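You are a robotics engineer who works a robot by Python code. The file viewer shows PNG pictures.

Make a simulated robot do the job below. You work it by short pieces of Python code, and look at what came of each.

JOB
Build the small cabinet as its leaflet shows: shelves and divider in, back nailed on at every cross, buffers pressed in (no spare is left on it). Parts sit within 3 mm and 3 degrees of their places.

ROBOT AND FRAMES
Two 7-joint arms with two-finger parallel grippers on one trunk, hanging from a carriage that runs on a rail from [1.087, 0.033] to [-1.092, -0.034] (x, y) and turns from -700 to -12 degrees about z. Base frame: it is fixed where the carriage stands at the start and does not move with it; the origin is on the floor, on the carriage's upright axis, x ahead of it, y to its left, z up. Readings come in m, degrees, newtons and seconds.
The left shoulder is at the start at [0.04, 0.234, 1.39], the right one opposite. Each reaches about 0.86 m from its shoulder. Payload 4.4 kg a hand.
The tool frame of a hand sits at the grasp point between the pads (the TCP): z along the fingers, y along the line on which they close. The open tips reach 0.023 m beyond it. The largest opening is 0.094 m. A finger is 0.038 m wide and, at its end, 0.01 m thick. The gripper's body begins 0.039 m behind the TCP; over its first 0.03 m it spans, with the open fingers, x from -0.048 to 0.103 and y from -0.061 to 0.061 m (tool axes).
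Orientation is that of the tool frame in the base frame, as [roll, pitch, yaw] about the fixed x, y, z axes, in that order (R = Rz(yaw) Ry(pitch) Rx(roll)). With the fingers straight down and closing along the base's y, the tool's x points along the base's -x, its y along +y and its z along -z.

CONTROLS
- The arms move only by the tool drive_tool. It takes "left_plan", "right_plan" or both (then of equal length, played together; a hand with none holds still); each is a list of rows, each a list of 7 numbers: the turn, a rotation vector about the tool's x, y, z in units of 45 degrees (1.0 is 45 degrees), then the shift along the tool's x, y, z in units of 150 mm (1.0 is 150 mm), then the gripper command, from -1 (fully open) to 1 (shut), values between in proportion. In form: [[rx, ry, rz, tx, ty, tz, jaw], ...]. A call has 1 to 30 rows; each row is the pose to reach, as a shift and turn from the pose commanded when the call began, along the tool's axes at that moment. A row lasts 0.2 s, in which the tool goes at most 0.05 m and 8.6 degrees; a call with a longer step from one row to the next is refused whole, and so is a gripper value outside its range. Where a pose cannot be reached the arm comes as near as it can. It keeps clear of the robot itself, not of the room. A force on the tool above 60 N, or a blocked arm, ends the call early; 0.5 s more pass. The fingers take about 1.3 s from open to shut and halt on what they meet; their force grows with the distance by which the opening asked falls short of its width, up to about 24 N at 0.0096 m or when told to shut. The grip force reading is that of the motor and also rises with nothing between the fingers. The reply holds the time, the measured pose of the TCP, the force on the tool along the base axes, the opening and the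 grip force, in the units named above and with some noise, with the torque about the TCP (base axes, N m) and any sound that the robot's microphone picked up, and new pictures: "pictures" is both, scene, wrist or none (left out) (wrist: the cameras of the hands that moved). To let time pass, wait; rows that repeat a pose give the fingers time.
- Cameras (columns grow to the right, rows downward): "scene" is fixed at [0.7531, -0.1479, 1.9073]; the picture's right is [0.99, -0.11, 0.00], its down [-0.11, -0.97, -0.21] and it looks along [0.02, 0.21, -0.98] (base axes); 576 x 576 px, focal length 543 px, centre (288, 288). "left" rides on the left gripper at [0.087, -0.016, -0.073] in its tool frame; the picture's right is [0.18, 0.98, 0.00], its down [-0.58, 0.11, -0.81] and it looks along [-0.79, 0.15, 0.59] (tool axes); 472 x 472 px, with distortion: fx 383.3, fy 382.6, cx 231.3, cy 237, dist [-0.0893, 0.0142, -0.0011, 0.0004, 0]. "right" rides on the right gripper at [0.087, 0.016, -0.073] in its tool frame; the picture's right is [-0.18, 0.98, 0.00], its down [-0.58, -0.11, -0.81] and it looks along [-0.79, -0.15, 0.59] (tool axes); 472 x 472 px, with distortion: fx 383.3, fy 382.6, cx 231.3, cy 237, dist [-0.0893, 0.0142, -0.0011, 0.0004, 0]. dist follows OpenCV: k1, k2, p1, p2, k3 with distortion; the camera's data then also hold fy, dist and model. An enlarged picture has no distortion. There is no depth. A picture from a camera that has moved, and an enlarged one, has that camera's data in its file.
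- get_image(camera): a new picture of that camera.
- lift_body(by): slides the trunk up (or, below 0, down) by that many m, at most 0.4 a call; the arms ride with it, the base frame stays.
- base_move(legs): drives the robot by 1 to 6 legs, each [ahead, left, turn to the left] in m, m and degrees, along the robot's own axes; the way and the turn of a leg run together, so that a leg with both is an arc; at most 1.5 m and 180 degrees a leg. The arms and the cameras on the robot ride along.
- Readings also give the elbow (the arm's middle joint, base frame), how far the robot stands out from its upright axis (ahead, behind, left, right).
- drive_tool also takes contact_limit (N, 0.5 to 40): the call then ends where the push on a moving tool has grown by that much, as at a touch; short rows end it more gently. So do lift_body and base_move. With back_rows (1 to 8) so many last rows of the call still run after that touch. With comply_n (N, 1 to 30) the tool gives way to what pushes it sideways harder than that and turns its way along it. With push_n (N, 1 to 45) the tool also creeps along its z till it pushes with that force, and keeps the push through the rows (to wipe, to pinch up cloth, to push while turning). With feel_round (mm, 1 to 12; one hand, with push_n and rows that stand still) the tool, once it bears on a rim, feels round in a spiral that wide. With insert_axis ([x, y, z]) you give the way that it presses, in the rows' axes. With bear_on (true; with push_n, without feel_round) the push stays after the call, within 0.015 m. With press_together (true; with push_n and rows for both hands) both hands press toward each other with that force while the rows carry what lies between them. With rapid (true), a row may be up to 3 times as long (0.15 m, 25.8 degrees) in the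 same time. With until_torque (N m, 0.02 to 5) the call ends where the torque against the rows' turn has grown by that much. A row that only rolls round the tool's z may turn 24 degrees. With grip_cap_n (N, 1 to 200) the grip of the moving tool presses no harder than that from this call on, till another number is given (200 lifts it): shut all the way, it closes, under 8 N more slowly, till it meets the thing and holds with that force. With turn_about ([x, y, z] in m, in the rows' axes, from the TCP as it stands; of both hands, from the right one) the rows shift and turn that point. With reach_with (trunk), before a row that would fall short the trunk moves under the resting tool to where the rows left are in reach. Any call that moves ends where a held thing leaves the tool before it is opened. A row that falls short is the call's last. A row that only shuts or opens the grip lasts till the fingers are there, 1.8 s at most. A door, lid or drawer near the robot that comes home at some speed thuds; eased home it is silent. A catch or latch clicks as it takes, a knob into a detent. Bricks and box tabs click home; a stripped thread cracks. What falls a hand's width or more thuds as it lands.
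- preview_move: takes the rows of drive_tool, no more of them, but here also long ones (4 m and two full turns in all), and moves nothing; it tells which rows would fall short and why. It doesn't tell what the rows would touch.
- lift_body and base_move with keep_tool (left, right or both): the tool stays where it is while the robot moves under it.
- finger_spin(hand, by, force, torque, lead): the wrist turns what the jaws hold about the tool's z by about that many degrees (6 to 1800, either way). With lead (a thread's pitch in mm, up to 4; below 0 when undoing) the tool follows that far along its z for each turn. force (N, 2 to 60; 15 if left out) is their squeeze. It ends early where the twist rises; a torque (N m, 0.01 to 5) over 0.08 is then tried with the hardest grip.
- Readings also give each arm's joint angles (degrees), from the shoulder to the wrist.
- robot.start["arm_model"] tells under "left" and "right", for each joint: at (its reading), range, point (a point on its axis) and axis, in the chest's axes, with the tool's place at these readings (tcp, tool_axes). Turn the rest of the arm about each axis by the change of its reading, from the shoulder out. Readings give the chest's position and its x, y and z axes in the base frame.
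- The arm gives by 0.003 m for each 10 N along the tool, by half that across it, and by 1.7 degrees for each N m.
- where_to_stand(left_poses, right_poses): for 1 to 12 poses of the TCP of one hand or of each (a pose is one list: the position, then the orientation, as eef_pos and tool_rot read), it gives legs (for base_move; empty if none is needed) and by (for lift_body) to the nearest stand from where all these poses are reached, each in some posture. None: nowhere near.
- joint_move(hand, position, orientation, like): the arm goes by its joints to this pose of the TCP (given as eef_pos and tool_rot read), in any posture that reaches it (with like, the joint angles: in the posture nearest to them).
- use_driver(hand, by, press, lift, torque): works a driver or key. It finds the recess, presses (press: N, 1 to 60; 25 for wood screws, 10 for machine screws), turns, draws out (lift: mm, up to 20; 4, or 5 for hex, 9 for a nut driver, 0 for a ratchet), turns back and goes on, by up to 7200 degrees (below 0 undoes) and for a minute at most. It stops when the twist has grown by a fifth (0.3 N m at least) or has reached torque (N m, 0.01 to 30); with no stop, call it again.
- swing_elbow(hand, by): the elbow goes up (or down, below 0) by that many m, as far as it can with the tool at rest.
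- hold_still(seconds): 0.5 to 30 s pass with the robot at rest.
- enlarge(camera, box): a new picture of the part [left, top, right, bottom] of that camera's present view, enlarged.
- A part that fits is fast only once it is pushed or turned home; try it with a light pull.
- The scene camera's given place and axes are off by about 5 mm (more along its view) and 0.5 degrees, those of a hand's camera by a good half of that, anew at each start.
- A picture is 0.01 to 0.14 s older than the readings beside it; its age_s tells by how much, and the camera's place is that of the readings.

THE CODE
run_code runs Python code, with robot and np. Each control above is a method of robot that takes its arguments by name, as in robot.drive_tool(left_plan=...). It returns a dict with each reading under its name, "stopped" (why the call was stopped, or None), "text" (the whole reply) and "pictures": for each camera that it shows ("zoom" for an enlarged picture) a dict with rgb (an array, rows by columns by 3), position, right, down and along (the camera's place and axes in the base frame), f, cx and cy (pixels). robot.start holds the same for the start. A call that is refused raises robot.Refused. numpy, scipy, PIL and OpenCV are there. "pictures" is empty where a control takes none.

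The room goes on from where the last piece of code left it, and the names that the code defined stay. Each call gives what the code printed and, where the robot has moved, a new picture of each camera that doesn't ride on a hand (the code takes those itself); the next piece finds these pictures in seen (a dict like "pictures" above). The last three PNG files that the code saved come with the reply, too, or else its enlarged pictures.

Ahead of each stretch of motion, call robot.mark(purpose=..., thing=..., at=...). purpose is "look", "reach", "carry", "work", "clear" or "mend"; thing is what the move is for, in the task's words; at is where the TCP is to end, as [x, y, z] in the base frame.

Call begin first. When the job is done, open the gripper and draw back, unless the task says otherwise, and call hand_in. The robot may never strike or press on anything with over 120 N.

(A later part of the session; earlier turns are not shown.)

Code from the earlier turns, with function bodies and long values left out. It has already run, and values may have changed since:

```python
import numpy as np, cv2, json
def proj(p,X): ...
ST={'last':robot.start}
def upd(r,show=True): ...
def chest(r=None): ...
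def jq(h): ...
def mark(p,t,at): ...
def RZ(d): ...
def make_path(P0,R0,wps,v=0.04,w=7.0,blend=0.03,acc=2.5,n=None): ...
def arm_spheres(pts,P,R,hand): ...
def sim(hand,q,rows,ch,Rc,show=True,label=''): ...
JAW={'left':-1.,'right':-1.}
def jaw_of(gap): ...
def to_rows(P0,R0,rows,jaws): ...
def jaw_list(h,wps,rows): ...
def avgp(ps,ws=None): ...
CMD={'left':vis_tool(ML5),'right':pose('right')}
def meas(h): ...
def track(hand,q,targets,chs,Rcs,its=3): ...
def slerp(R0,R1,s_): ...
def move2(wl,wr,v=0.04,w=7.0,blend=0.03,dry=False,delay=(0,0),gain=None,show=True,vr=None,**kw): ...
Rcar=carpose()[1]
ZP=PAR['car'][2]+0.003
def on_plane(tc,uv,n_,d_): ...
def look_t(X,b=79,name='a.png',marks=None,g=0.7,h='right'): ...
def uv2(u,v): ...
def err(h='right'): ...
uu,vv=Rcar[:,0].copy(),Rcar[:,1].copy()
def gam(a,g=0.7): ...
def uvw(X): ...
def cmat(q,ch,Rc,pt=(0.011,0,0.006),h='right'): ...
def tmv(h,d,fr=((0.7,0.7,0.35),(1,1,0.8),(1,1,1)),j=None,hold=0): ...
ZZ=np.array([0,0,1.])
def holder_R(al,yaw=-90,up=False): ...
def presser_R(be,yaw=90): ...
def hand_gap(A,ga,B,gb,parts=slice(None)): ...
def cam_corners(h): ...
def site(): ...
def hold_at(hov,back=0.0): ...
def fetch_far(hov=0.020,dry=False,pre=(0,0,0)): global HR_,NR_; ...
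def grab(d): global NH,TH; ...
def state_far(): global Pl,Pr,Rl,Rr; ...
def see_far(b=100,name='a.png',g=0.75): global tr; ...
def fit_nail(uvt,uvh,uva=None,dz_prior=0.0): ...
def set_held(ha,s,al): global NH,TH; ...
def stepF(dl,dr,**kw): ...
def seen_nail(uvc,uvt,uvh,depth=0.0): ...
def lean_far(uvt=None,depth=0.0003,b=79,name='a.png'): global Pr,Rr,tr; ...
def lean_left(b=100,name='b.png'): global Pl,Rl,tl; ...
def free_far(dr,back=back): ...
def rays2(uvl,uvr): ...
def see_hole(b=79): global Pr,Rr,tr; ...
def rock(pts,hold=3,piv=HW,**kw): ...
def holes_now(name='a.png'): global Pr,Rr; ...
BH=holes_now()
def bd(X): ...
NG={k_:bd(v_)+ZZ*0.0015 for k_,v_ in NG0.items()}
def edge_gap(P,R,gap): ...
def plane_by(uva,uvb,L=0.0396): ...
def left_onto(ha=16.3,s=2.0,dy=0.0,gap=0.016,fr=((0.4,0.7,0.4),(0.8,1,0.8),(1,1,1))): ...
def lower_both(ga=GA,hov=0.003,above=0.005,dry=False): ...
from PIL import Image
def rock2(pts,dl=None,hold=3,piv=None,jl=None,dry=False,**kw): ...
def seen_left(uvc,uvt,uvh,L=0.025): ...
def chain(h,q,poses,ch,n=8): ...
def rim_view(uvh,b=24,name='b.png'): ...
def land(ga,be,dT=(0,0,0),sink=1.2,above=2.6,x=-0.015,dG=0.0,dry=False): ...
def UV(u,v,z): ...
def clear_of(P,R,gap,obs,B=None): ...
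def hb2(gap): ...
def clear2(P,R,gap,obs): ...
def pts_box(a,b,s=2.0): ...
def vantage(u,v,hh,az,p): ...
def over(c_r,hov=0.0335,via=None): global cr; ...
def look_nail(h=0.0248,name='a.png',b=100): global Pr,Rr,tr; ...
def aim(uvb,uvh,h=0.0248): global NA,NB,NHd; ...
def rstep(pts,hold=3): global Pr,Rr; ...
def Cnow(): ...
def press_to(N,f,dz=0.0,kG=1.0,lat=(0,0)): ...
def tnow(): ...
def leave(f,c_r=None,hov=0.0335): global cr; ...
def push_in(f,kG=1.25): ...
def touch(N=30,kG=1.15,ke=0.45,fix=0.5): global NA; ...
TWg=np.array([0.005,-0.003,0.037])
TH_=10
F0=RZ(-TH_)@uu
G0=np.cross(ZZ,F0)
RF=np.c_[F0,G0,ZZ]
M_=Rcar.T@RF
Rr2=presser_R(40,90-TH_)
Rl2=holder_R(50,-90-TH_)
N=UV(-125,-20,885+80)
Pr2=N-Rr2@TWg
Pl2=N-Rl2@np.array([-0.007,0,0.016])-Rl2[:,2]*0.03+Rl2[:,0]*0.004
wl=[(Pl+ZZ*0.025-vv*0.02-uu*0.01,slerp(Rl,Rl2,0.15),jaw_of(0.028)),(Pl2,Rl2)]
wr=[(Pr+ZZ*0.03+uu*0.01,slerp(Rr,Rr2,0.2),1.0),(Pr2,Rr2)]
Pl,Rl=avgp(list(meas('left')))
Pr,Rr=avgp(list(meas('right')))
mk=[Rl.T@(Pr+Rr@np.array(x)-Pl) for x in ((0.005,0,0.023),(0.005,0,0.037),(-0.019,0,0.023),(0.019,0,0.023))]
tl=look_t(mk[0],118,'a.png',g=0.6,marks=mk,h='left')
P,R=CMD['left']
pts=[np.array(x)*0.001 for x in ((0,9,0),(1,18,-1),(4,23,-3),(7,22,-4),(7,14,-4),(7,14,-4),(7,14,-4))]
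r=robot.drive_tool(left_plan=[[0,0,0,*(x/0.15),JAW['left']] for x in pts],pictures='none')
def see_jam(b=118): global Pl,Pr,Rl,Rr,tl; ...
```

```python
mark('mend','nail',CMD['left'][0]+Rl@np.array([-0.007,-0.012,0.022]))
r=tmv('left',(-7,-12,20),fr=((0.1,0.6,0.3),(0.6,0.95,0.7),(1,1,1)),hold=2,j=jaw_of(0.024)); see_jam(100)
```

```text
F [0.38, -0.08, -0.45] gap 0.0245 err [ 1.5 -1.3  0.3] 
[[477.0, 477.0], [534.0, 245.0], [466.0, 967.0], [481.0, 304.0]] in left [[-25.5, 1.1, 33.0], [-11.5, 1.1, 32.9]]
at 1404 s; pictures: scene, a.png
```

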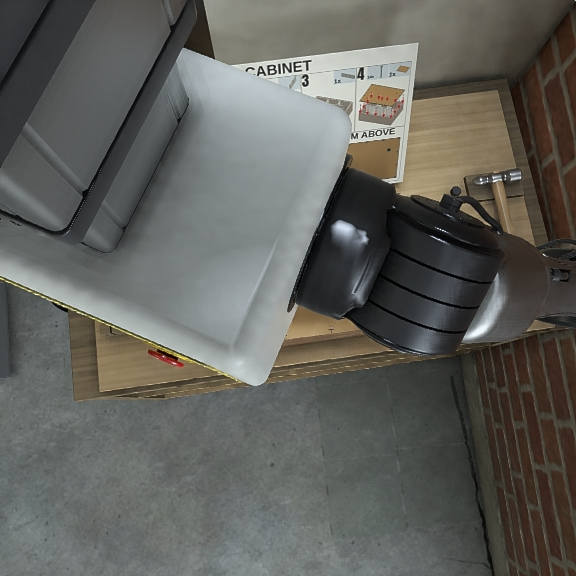

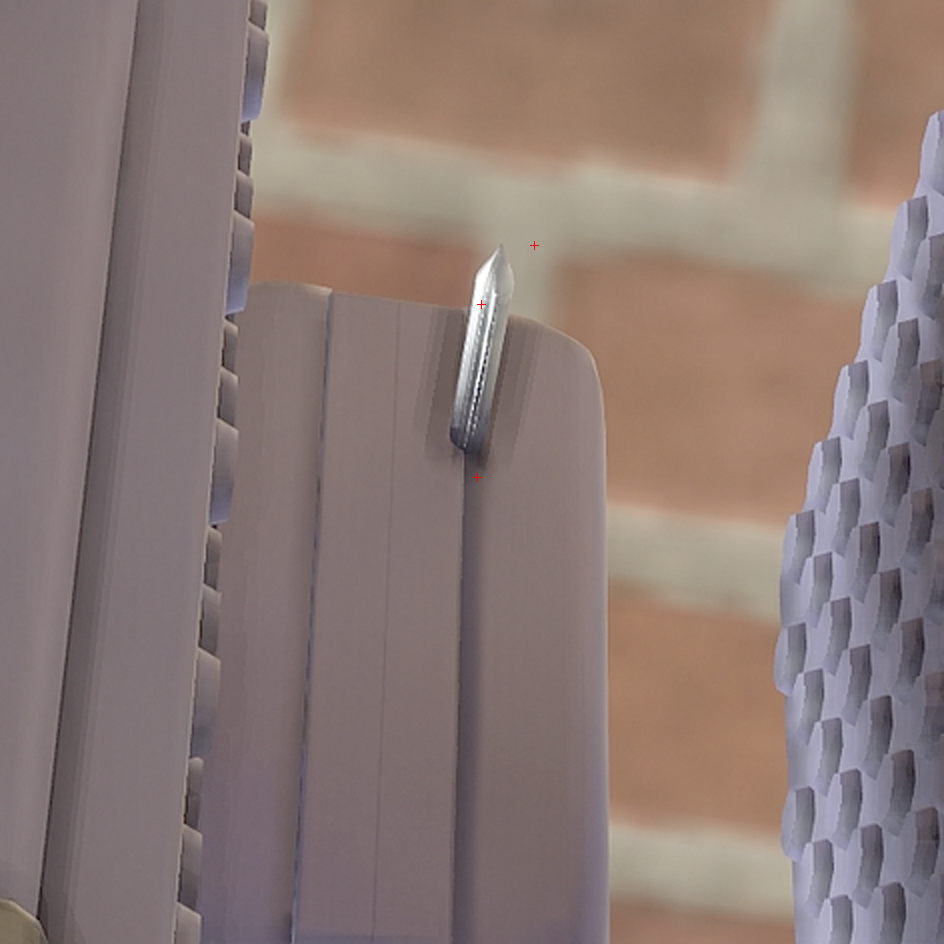

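```python
mark('mend','nail',CMD['left'][0]+Rl@np.array([-0.004,0,0.019]))
r=tmv('left',(-4.0,0.2,19),fr=((0.2,1,0.4),(0.7,1,0.85),(1,1,1)),hold=2,j=jaw_of(0.012))
Pl,Rl=avgp(list(meas('left'))); Pr,Rr=avgp(list(meas('right'))); print('entry in left',(Rl.T@(Pr+Rr@[0.0105,-0.0033,0.023]-Pl)*1000).round(1))
if np.linalg.norm(r['left_mean force'])<2:
    r=robot.drive_tool(left_plan=[[0,0,0,0,0,0,1]]*2,pictures='none'); upd(r,False); JAW['left']=1.0; print(r['left_finger_gap'],r['left_grasp_force'],r['left_contact_force'])
    ax=RF.T@(Rr@np.array([-0.17,0,0.985])); CL=RF.T@cmat(jq('left'),*chest(),pt=(-0.012,0,0.016),h='left')@RF; CR=RF.T@cmat(jq('right'),*chest(),pt=(0.01,0,0.02))@RF
    def pull(N):
        F=stepF(CL@ax*N,-CR@ax*N,fr=(0.3,0.6,0.85,1),hold=2)
        Pl,Rl=avgp(list(meas('left'))); Pr,Rr=avgp(list(meas('right'))); print('   along',round(F['right']@ax,1),'entry in left',(Rl.T@(Pr+Rr@[0.0105,-0.0033,0.023]-Pl)*1000).round(1)); return F
    if r['left_finger_gap']>0.0003:
        F=pull(18)
        if F['right']@ax>10: F=pull(12)
```

```text
F [0.24, 0.36, -0.03] gap 0.0125 err [ 1.  -0.4  1.6] 
entry in left [-21.   0.  15.]
0.0005 24.0 [-0.2, -1.3, -0.1]
FL [12.4 -2.1  9.3] FR [-12.6   2.3  -9.3] gaps 0.0002 0.0 grip 23.8  []
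   along 15.6 entry in left [-30.7  -0.5  17.7]
FL [-0.2  0.1  0.5] FR [ 0.4  0.1 -1. ] gaps 0.0 0.0 grip 17.1 stopped in row 3 (left hand): the held thing left the tool; the commanded pose is now the measured one []
   along 0.3 entry in left [-48.6  -0.4  22.3]
at 1409 s; pictures: scene
```

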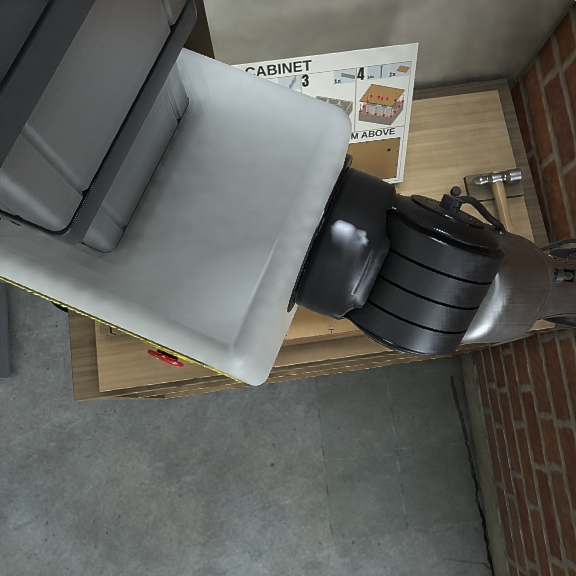

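```python
for h in CMD: CMD[h]=avgp(list(meas(h)))
print([l for l in ST['last']['text'].split('\n') if l.startswith('heard')])
j=jaw_of(0.024); r=robot.drive_tool(left_plan=[[0,0,0,0,0,0,j]],pictures='none'); upd(r,False); JAW['left']=j
see_jam(100)
tr=look_t(np.array([0.008,-0.003,0.035]),79,'b.png',g=0.75,marks=[[0.008,-0.003,0.037]])
```

```text
[]
[[479.0, 476.0], [525.0, 297.0], [458.0, 992.0], [487.0, 293.0]] in left [[-48.5, -0.0, 19.5], [-34.5, -0.0, 19.5]]
at 1410 s; pictures: scene, a.png, b.png
```

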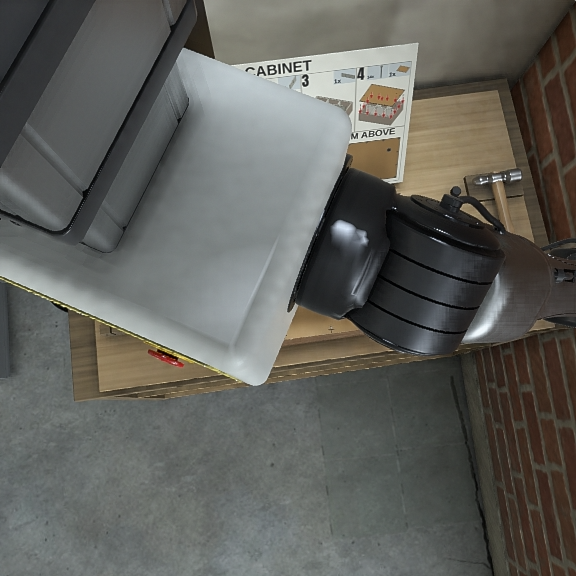

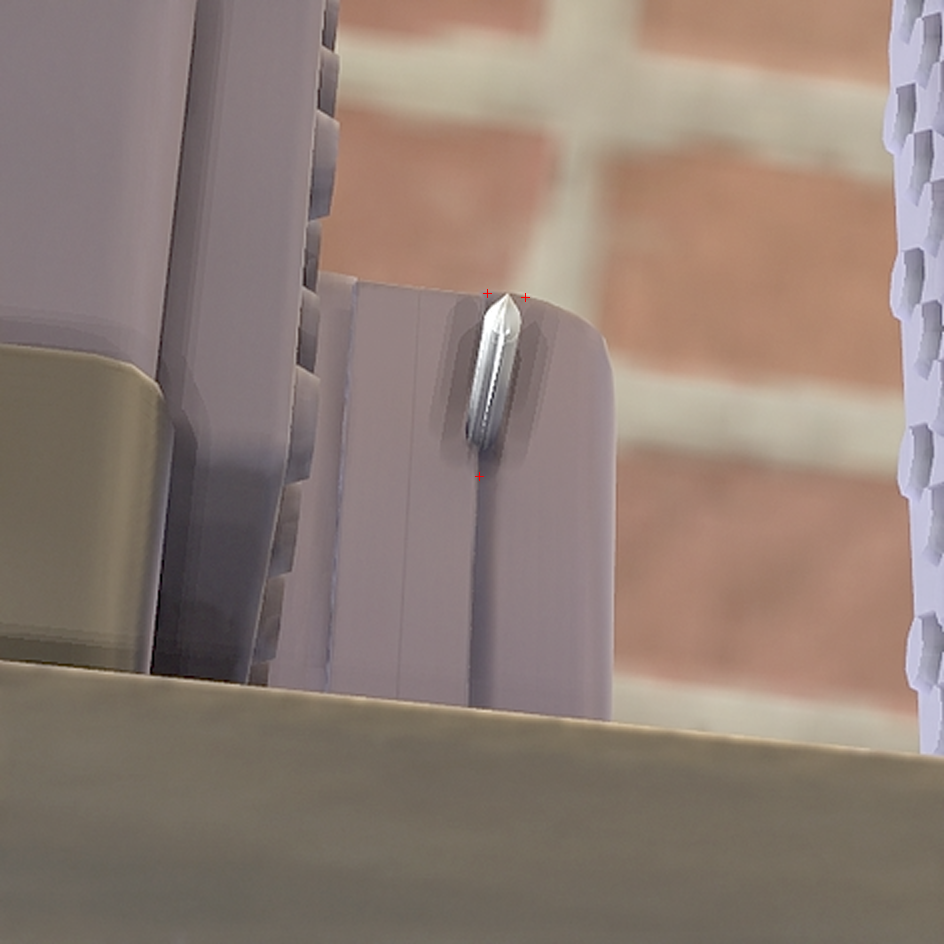

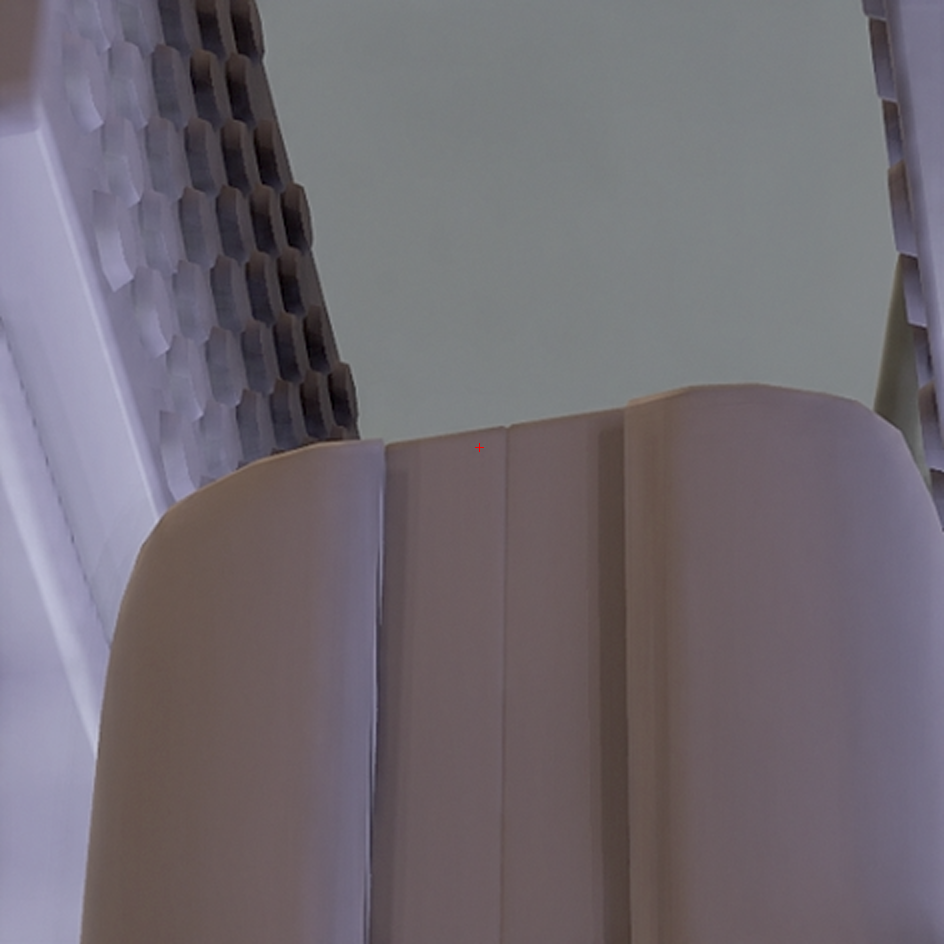

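```python
def plan2(wl,wr,v=0.04,vr=0.04,w=6.5,blend=0.02,delay=(0,0),hold=1):
    rows={};jaws={}
    for h,wp,dl,v_ in (('left',wl,delay[0],v),('right',wr,delay[1],vr)):
        r_=make_path(*CMD[h],wp,v_,w,blend); j_=jaw_list(h,wp,r_); rows[h]=[CMD[h]+(0,)]*dl+r_; jaws[h]=[JAW[h]]*dl+j_
    N=max(len(x) for x in rows.values())+hold
    for h in rows: rows[h]+=[rows[h][-1]]*(N-len(rows[h])); jaws[h]+=[jaws[h][-1]]*(N-len(jaws[h]))
    gp=lambda j: max(0,(1-j)/2*0.101-0.007)
    print(N,'rows; hand gaps',[round(hand_gap(a[:2],gp(ja),b[:2],gp(jb))*1000) for a,b,ja,jb in zip(rows['left'],rows['right'],jaws['left'],jaws['right'])])
    ch=chest(); sp={}
    for h in rows:
        sim(h,jq(h),rows[h],*ch,label=h); sp[h]=[arm_spheres(o[1],x[0],x[1],h) for o,x in zip(track(h,jq(h),[x[:2] for x in rows[h]],[ch[0]]*N,[ch[1]]*N),rows[h])]
    print('arm to arm',round(min((np.linalg.norm(a[0][:,None]-b[0][None],axis=2)-a[1][:,None]-b[1][None]).min() for a,b in zip(sp['left'],sp['right'])),3))
    return rows,jaws
def run2(rows,jaws,**kw):
    N=len(rows['left']); nc=int(np.ceil(N/30)); m=int(np.ceil(N/nc))
    for i in range(0,N,m):
        r=robot.drive_tool(**{h+'_plan':to_rows(*CMD[h],rows[h][i:i+m],jaws[h][i:i+m]) for h in rows},pictures='none',**kw); upd(r,False)
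        for h in rows: CMD[h]=rows[h][min(i+m,N)-1][:2]; JAW[h]=jaws[h][min(i+m,N)-1]
        if r['stopped']:
            for h in CMD: CMD[h]=avgp(list(meas(h)))
            break
    print(r['stopped'],r['left_contact_force'],r['right_contact_force'],r['left_finger_gap'],r['right_finger_gap'],[l for l in r['text'].split('\n') if l.startswith('heard')]); return r
print(jaw_of(0.0),jaw_of(0.06),jaw_of(0.094))
k=(1,3); HOLE=np.r_[NG[k][:2],0.7862]; Rb=presser_R(0,90); GJ=0.06; TW=np.array([0.0100,-GJ/2-0.0033,0.0352]); Pe=HOLE+ZZ*0.008-Rb@TW
Rdn=holder_R(8,-90); PLp=np.array([-0.019,0,0.023]); Pd=UV(20,-55,885.1+6)-Rdn@PLp
Pl,Rl=CMD['left']; Pr,Rr=CMD['right']
wr=[(Pr+uu*0.03+ZZ*0.015,Rr,1.0),(np.r_[Pe[:2]-[0.02,0],0.985],Rb,jaw_of(GJ)),(Pe+ZZ*0.06,Rb),(Pe,Rb)]
wl=[(Pd+ZZ*0.04,Rdn,1.0),(Pd,Rdn)]
rows,jaws=plan2(wl,wr,v=0.02,delay=(4,0),hold=2)
print([(uvw(x[0]+x[1]@TW)).round(0).tolist() for x in rows['right']])
print([round((min((x[0]+x[1]@c_)[2] for c_ in np.vstack([cam_corners('left'),[[0.019,0,0.023]]]))-ZP)*1000) for x in rows['left']])
```

```text
1.0 -0.2765957446808509 -1.0
19 rows; hand gaps [35, 53, 81, 111, 143, 169, 190, 211, 222, 233, 245, 248, 236, 231, 231, 232, 232, 232, 232]
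left 19 rows q [-18. -14. -55.  81. -22. -74.  -3.] elb [0.507 0.032 1.144] err 0.0 0.0 margin 9.0 j 2 {'nails': (0.034, 'body')}
right 19 rows q [  47.   54. -130.   76.   49.  -16.  -57.] elb [ 1.192 -0.061  1.31 ] err 0.0 0.0 margin 16.0 j 4 {}
arm to arm 0.077
[[-99.0, 9.0, 970.0], [-78.0, 8.0, 978.0], [-39.0, 1.0, 978.0], [1.0, -6.0, 974.0], [41.0, -14.0, 970.0], [81.0, -22.0, 967.0], [121.0, -30.0, 964.0], [161.0, -37.0, 960.0], [201.0, -45.0, 957.0], [241.0, -53.0, 954.0], [280.0, -60.0, 952.0], [311.0, -66.0, 938.0], [320.0, -66.0, 902.0], [328.0, -67.0, 864.0], [330.0, -67.0, 825.0], [330.0, -67.0, 802.0], [330.0, -67.0, 794.0], [330.0, -67.0, 794.0], [330.0, -67.0, 794.0]]
[17, 17, 17, 17, 19, 26, 37, 37, 37, 38, 38, 39, 39, 31, 15, 4, 1, 1, 1]
at 1410 s; pictures: none, as the robot has not moved
```

```python
import time,inspect,linecache
ks=sorted([k for k in linecache.cache if k.startswith('code')],key=lambda s:int(s[4:]))
print(ks[-5:])
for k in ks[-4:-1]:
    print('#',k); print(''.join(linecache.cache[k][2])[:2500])
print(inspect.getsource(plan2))
```

```text
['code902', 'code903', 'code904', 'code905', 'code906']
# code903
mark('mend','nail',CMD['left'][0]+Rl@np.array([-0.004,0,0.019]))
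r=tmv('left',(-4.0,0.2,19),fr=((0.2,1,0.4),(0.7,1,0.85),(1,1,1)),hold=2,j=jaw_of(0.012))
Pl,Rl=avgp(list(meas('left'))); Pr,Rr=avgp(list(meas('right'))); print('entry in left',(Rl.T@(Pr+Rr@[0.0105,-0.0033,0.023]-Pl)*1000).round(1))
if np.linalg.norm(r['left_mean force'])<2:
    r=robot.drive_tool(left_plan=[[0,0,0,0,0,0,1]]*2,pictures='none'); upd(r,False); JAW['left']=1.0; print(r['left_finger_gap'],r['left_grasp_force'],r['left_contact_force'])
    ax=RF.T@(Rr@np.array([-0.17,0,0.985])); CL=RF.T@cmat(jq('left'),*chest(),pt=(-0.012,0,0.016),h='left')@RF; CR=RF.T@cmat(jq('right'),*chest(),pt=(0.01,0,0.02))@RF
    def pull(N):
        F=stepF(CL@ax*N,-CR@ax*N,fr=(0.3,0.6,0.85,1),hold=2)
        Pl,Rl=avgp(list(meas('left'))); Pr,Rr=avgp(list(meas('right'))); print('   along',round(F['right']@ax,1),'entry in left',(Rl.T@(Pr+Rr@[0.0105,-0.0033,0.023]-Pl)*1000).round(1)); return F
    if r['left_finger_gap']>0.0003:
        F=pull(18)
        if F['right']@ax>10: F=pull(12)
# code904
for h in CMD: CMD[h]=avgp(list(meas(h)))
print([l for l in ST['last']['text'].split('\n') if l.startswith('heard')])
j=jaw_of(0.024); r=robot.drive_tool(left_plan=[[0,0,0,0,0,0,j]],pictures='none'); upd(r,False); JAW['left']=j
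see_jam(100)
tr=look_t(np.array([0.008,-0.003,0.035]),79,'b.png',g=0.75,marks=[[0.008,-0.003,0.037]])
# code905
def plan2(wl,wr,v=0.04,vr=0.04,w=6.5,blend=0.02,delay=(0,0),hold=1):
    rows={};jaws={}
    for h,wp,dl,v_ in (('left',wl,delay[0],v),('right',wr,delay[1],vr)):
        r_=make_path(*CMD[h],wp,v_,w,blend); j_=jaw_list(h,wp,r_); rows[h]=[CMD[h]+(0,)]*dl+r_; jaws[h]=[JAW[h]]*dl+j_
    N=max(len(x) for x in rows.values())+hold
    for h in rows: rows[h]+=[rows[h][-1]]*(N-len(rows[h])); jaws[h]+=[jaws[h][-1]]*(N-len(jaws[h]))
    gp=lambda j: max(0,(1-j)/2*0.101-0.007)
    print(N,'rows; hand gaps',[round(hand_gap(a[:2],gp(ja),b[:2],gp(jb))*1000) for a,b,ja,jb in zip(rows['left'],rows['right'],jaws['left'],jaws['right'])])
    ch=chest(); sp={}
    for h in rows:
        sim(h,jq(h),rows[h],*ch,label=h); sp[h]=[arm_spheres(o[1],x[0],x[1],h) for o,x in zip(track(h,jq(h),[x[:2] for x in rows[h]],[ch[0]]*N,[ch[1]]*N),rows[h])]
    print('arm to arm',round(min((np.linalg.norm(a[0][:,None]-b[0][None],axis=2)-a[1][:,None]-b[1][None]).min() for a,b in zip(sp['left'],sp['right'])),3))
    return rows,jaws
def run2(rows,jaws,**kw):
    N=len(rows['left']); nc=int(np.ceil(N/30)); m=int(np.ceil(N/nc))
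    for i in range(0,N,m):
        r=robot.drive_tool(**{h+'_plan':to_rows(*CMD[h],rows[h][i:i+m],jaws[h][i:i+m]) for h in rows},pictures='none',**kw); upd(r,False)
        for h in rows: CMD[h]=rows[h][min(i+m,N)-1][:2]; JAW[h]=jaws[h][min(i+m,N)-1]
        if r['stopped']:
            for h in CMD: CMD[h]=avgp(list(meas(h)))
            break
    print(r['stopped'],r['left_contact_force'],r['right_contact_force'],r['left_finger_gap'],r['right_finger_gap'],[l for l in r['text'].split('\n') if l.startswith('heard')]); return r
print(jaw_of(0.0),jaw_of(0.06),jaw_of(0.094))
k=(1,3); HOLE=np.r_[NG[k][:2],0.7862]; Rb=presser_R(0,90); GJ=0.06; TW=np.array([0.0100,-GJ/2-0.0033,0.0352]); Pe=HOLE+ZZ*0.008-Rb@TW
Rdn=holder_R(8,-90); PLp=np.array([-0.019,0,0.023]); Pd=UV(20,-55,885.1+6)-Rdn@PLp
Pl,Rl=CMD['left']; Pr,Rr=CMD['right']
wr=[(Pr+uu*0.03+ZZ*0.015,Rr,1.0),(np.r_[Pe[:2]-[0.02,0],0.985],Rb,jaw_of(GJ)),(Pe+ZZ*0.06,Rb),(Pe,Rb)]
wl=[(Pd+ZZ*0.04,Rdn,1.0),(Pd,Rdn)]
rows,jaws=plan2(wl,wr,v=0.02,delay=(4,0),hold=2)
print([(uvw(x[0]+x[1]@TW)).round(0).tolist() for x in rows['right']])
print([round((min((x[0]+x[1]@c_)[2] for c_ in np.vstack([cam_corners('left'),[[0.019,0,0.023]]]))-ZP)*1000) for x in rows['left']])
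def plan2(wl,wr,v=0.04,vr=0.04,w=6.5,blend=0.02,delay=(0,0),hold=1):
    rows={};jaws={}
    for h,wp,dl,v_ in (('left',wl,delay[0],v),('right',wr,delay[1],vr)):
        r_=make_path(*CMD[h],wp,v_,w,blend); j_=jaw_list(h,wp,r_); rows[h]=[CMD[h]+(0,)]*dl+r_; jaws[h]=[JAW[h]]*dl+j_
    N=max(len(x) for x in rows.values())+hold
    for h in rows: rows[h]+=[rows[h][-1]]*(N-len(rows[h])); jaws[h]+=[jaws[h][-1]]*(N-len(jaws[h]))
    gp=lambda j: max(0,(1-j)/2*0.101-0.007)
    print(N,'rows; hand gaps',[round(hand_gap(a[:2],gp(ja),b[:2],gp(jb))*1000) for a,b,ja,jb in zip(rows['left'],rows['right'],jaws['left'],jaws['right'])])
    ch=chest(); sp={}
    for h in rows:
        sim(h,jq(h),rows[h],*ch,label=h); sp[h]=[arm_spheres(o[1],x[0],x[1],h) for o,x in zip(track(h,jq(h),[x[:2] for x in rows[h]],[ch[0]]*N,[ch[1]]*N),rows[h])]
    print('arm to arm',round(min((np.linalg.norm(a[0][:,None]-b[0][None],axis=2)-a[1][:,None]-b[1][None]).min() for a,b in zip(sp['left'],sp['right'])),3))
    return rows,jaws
at 1410 s; pictures: none, as the robot has not moved
```

```python
ks=sorted([k for k in linecache.cache if k.startswith('code')],key=lambda s:int(s[4:]))
n_=[int(k[4:]) for k in ks]
print('pieces',len(ks),n_[:3],n_[-3:],[(a,b) for a,b in zip(n_,n_[1:]) if b-a!=1][:6])
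def set_th(t):
    global TH_,F0,G0,RF,M_
    TH_=t; F0=RZ(-t)@uu; G0=np.cross(ZZ,F0); RF=np.c_[F0,G0,ZZ]; M_=Rcar.T@RF
set_th(0)
Rdn=holder_R(0,-90); Pd=UV(-70,-42,885.1+4+23)
Pl,Rl=CMD['left']; Pr,Rr=CMD['right']
wl=[(Pd+ZZ*0.04,Rdn,1.0),(Pd,Rdn)]
rows,jaws=plan2(wl,wr,v=0.02,delay=(4,0),hold=2)
low=[round((min((x[0]+x[1]@c_)[2] for c_ in np.vstack([cam_corners('left'),[[0.019,0,0.023],[-0.019,0,0.023]]]))-ZP)*1000) for x in rows['left']]; print(low)
gp=lambda j: max(0,(1-j)/2*0.101-0.007)
hg=min(hand_gap(a[:2],gp(ja),b[:2],gp(jb)) for a,b,ja,jb in list(zip(rows['left'],rows['right'],jaws['left'],jaws['right']))[2:])
print('Rb x',Rcar.T@Rb[:,0],'Rdn x',Rcar.T@Rdn[:,0],'hg',hg)
print([(uvw(x[0]+x[1]@TW)).round(0).tolist() for x in rows['right']])
print(robot.preview_move(**{h+'_plan':to_rows(*CMD[h],rows[h][:30],jaws[h][:30]) for h in rows})['text'][:600])
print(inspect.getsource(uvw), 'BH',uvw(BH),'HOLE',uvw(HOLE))
if min(low)>=3 and hg>0.002:
    mark('mend','nail',Pe); run2(rows,jaws); see_hole()
```

```text
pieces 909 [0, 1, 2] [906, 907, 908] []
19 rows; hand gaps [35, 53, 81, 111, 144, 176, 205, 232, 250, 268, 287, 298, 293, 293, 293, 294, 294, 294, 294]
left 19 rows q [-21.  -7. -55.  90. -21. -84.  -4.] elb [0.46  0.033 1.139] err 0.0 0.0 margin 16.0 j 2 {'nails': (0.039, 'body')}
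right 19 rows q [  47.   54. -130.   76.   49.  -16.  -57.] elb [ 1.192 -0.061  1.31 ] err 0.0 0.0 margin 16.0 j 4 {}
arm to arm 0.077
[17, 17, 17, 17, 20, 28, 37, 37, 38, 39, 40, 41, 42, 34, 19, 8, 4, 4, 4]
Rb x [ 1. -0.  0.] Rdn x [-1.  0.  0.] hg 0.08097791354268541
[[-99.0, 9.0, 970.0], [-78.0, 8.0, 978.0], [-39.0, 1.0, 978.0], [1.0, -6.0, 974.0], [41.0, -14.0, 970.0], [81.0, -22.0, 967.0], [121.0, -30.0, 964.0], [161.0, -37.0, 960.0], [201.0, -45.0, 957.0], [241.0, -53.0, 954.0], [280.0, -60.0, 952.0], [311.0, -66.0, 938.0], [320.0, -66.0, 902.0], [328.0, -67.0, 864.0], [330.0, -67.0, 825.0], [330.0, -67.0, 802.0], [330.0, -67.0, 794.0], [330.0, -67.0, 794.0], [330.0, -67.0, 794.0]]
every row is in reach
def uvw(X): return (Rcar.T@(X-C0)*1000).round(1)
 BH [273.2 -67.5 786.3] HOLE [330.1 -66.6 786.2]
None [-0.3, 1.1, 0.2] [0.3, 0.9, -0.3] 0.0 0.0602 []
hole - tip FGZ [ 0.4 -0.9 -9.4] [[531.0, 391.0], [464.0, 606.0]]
at 1413 s; pictures: scene, a.png
```

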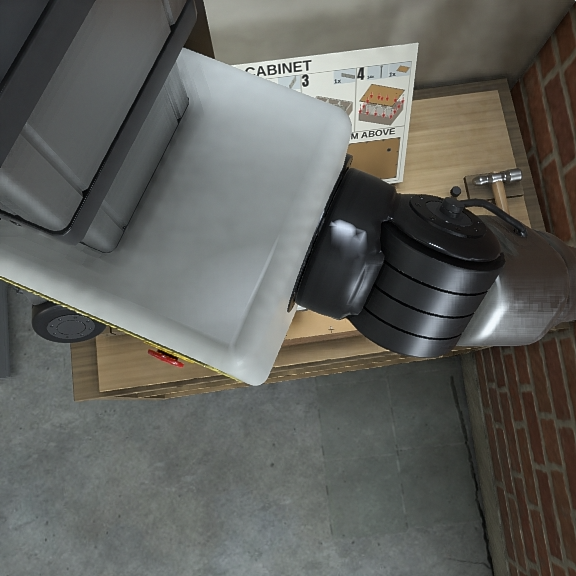

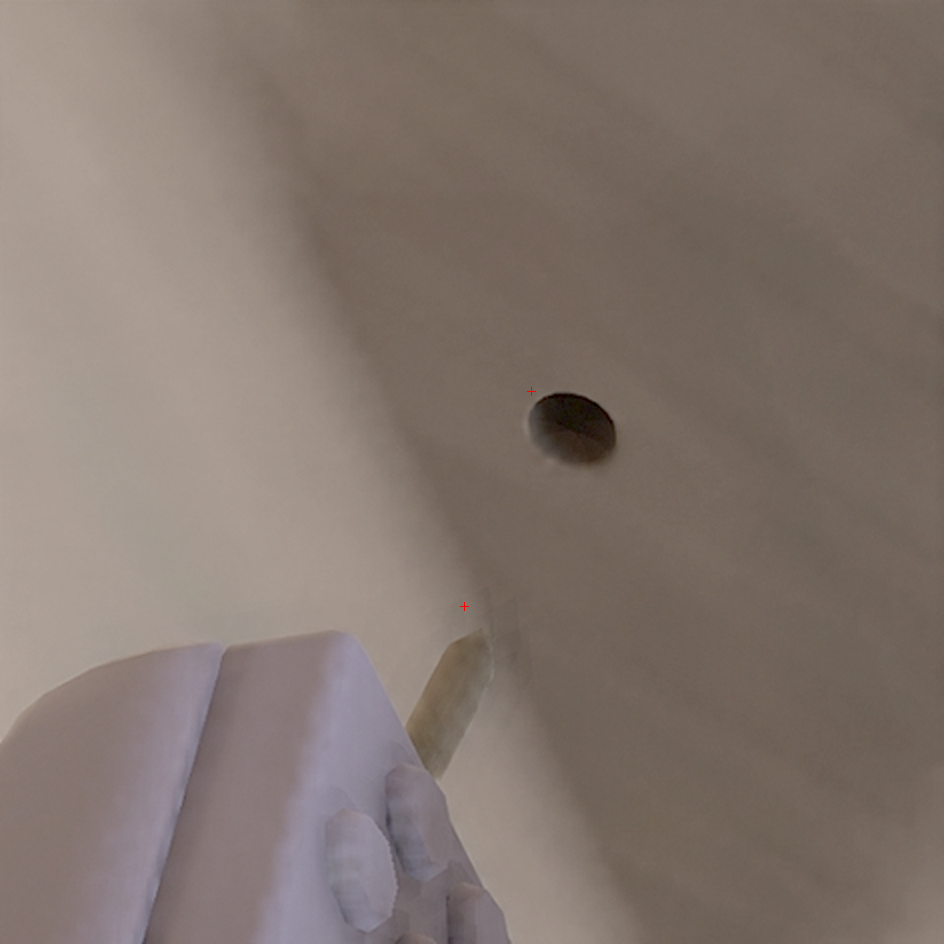

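```python
import os
print(os.getcwd())
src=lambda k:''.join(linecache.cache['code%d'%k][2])
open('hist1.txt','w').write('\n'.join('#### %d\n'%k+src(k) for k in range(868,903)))
def dump(names,fn):
    s=''
    for nm in names:
        try: s+=inspect.getsource(globals()[nm])+'\n'
        except Exception as e: s+='%s: %r\n'%(nm,globals().get(nm))
    open(fn,'w').write(s)
dump('pick_pose see_head head_hole shut fetch_far see_brought rim_view see_far state_far look_t tzoom on_plane uv2 ray proj show_t tri make_path jaw_list to_rows sim track ik fk cmat chest chest_at lift base mark meas avgp jaw_of rep fuse hand_gap cam_corners arm_spheres OBS'.split(),'help1.txt')
dump('Ruse vantage cross_centre cross_xyz UV look_nail aim touch push_in leave EYE Ppk Rpk FC FD bd NG Rd Rcar C0 PX NR_ tip_r n_r GA AL HA S_ BP DV CR STARTED'.split(),'help2.txt')
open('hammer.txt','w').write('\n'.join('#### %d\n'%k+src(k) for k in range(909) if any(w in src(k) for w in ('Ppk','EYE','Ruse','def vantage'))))
Xh=Pr+Rr@on_plane(tr,uv2(572,428),Rr[2],0.7862-Pr[2]); TW=on_plane(tr,uv2(484,630),np.array([0,0,1.]),0.0352); print('tip',TW*1000,'hole moved',(RF.T@(Xh-HOLE)*1000).round(1))
HOLE=Xh; HW=TW-np.array([-0.17,0,0.985])*0.0256
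def tipnow():
    Pm,Rm=avgp(list(meas('right'))); return RF.T@(Pm+Rm@TW-HOLE)*1000
mark('mend','nail',HOLE-ZZ*0.009-Rb@TW)
e=tipnow(); print(e.round(1))
F=stepF(None,[-e[0],-e[1],-(e[2]-2.0)],fr=(0.6,0.9,1),hold=2); e=tipnow(); print(e.round(1)); tr=look_t(TW,79,'b.png',g=0.55,marks=[TW])
F=stepF(None,[-e[0]*0.8,-e[1]*0.8,-(e[2]+4.0)],fr=(0.3,0.6,0.85,1),hold=2); e=tipnow(); print(e.round(1))
ok=F['right'][2]<3 and e[2]<-2.5
if ok:
    F=stepF([0,0,-4.5],[0.6,0,-(e[2]+9.3)],fr=(0.4,0.8,1),hold=2); e=tipnow(); print(e.round(1))
    CL=RF.T@cmat(jq('left'),*chest(),pt=(0,0,0.023),h='left')@RF; CR_=RF.T@cmat(jq('right'),*chest(),pt=tuple(TW))@RF; print(CL.round(2),CR_.round(2))
    if e[2]<-7.5:
        F=stepF(CL@(F['left']-[0,0,20]),None,fr=(0.3,0.6,0.85,1),hold=2)
        F=stepF(CL@(F['left']-[0,0,38]),CR_@(F['right']-[12,0,2]),fr=(0.3,0.6,0.85,1),hold=2); print(tipnow().round(1))
        peak=0
        for i in range(12):
            f=F['right']; peak=max(peak,f[0])
            if f[0]>40 or abs(F['left'][0])>14 or F['left'][2]<22 or (peak>10 and f[0]<4): break
            F=stepF(None,CR_@(f-[f[0]+5,0,2]),fr=(0.35,0.7,1),hold=2); e=tipnow(); print('   ',e.round(1))
            if e[0]<-22: break
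see_hole(118)
```

```text
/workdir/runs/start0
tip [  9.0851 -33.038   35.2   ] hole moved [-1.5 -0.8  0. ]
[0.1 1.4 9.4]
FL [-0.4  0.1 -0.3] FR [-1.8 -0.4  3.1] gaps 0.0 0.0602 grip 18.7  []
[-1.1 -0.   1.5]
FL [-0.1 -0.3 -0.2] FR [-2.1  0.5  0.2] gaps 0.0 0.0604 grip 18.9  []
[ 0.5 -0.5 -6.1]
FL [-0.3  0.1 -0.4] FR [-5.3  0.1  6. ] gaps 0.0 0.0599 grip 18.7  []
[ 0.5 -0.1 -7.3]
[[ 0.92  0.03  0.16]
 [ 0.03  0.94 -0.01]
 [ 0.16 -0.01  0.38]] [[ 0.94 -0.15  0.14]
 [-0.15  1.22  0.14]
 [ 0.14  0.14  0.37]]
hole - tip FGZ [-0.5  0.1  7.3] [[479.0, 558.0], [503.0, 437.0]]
at 1417 s; pictures: scene, b.png, a.png
```

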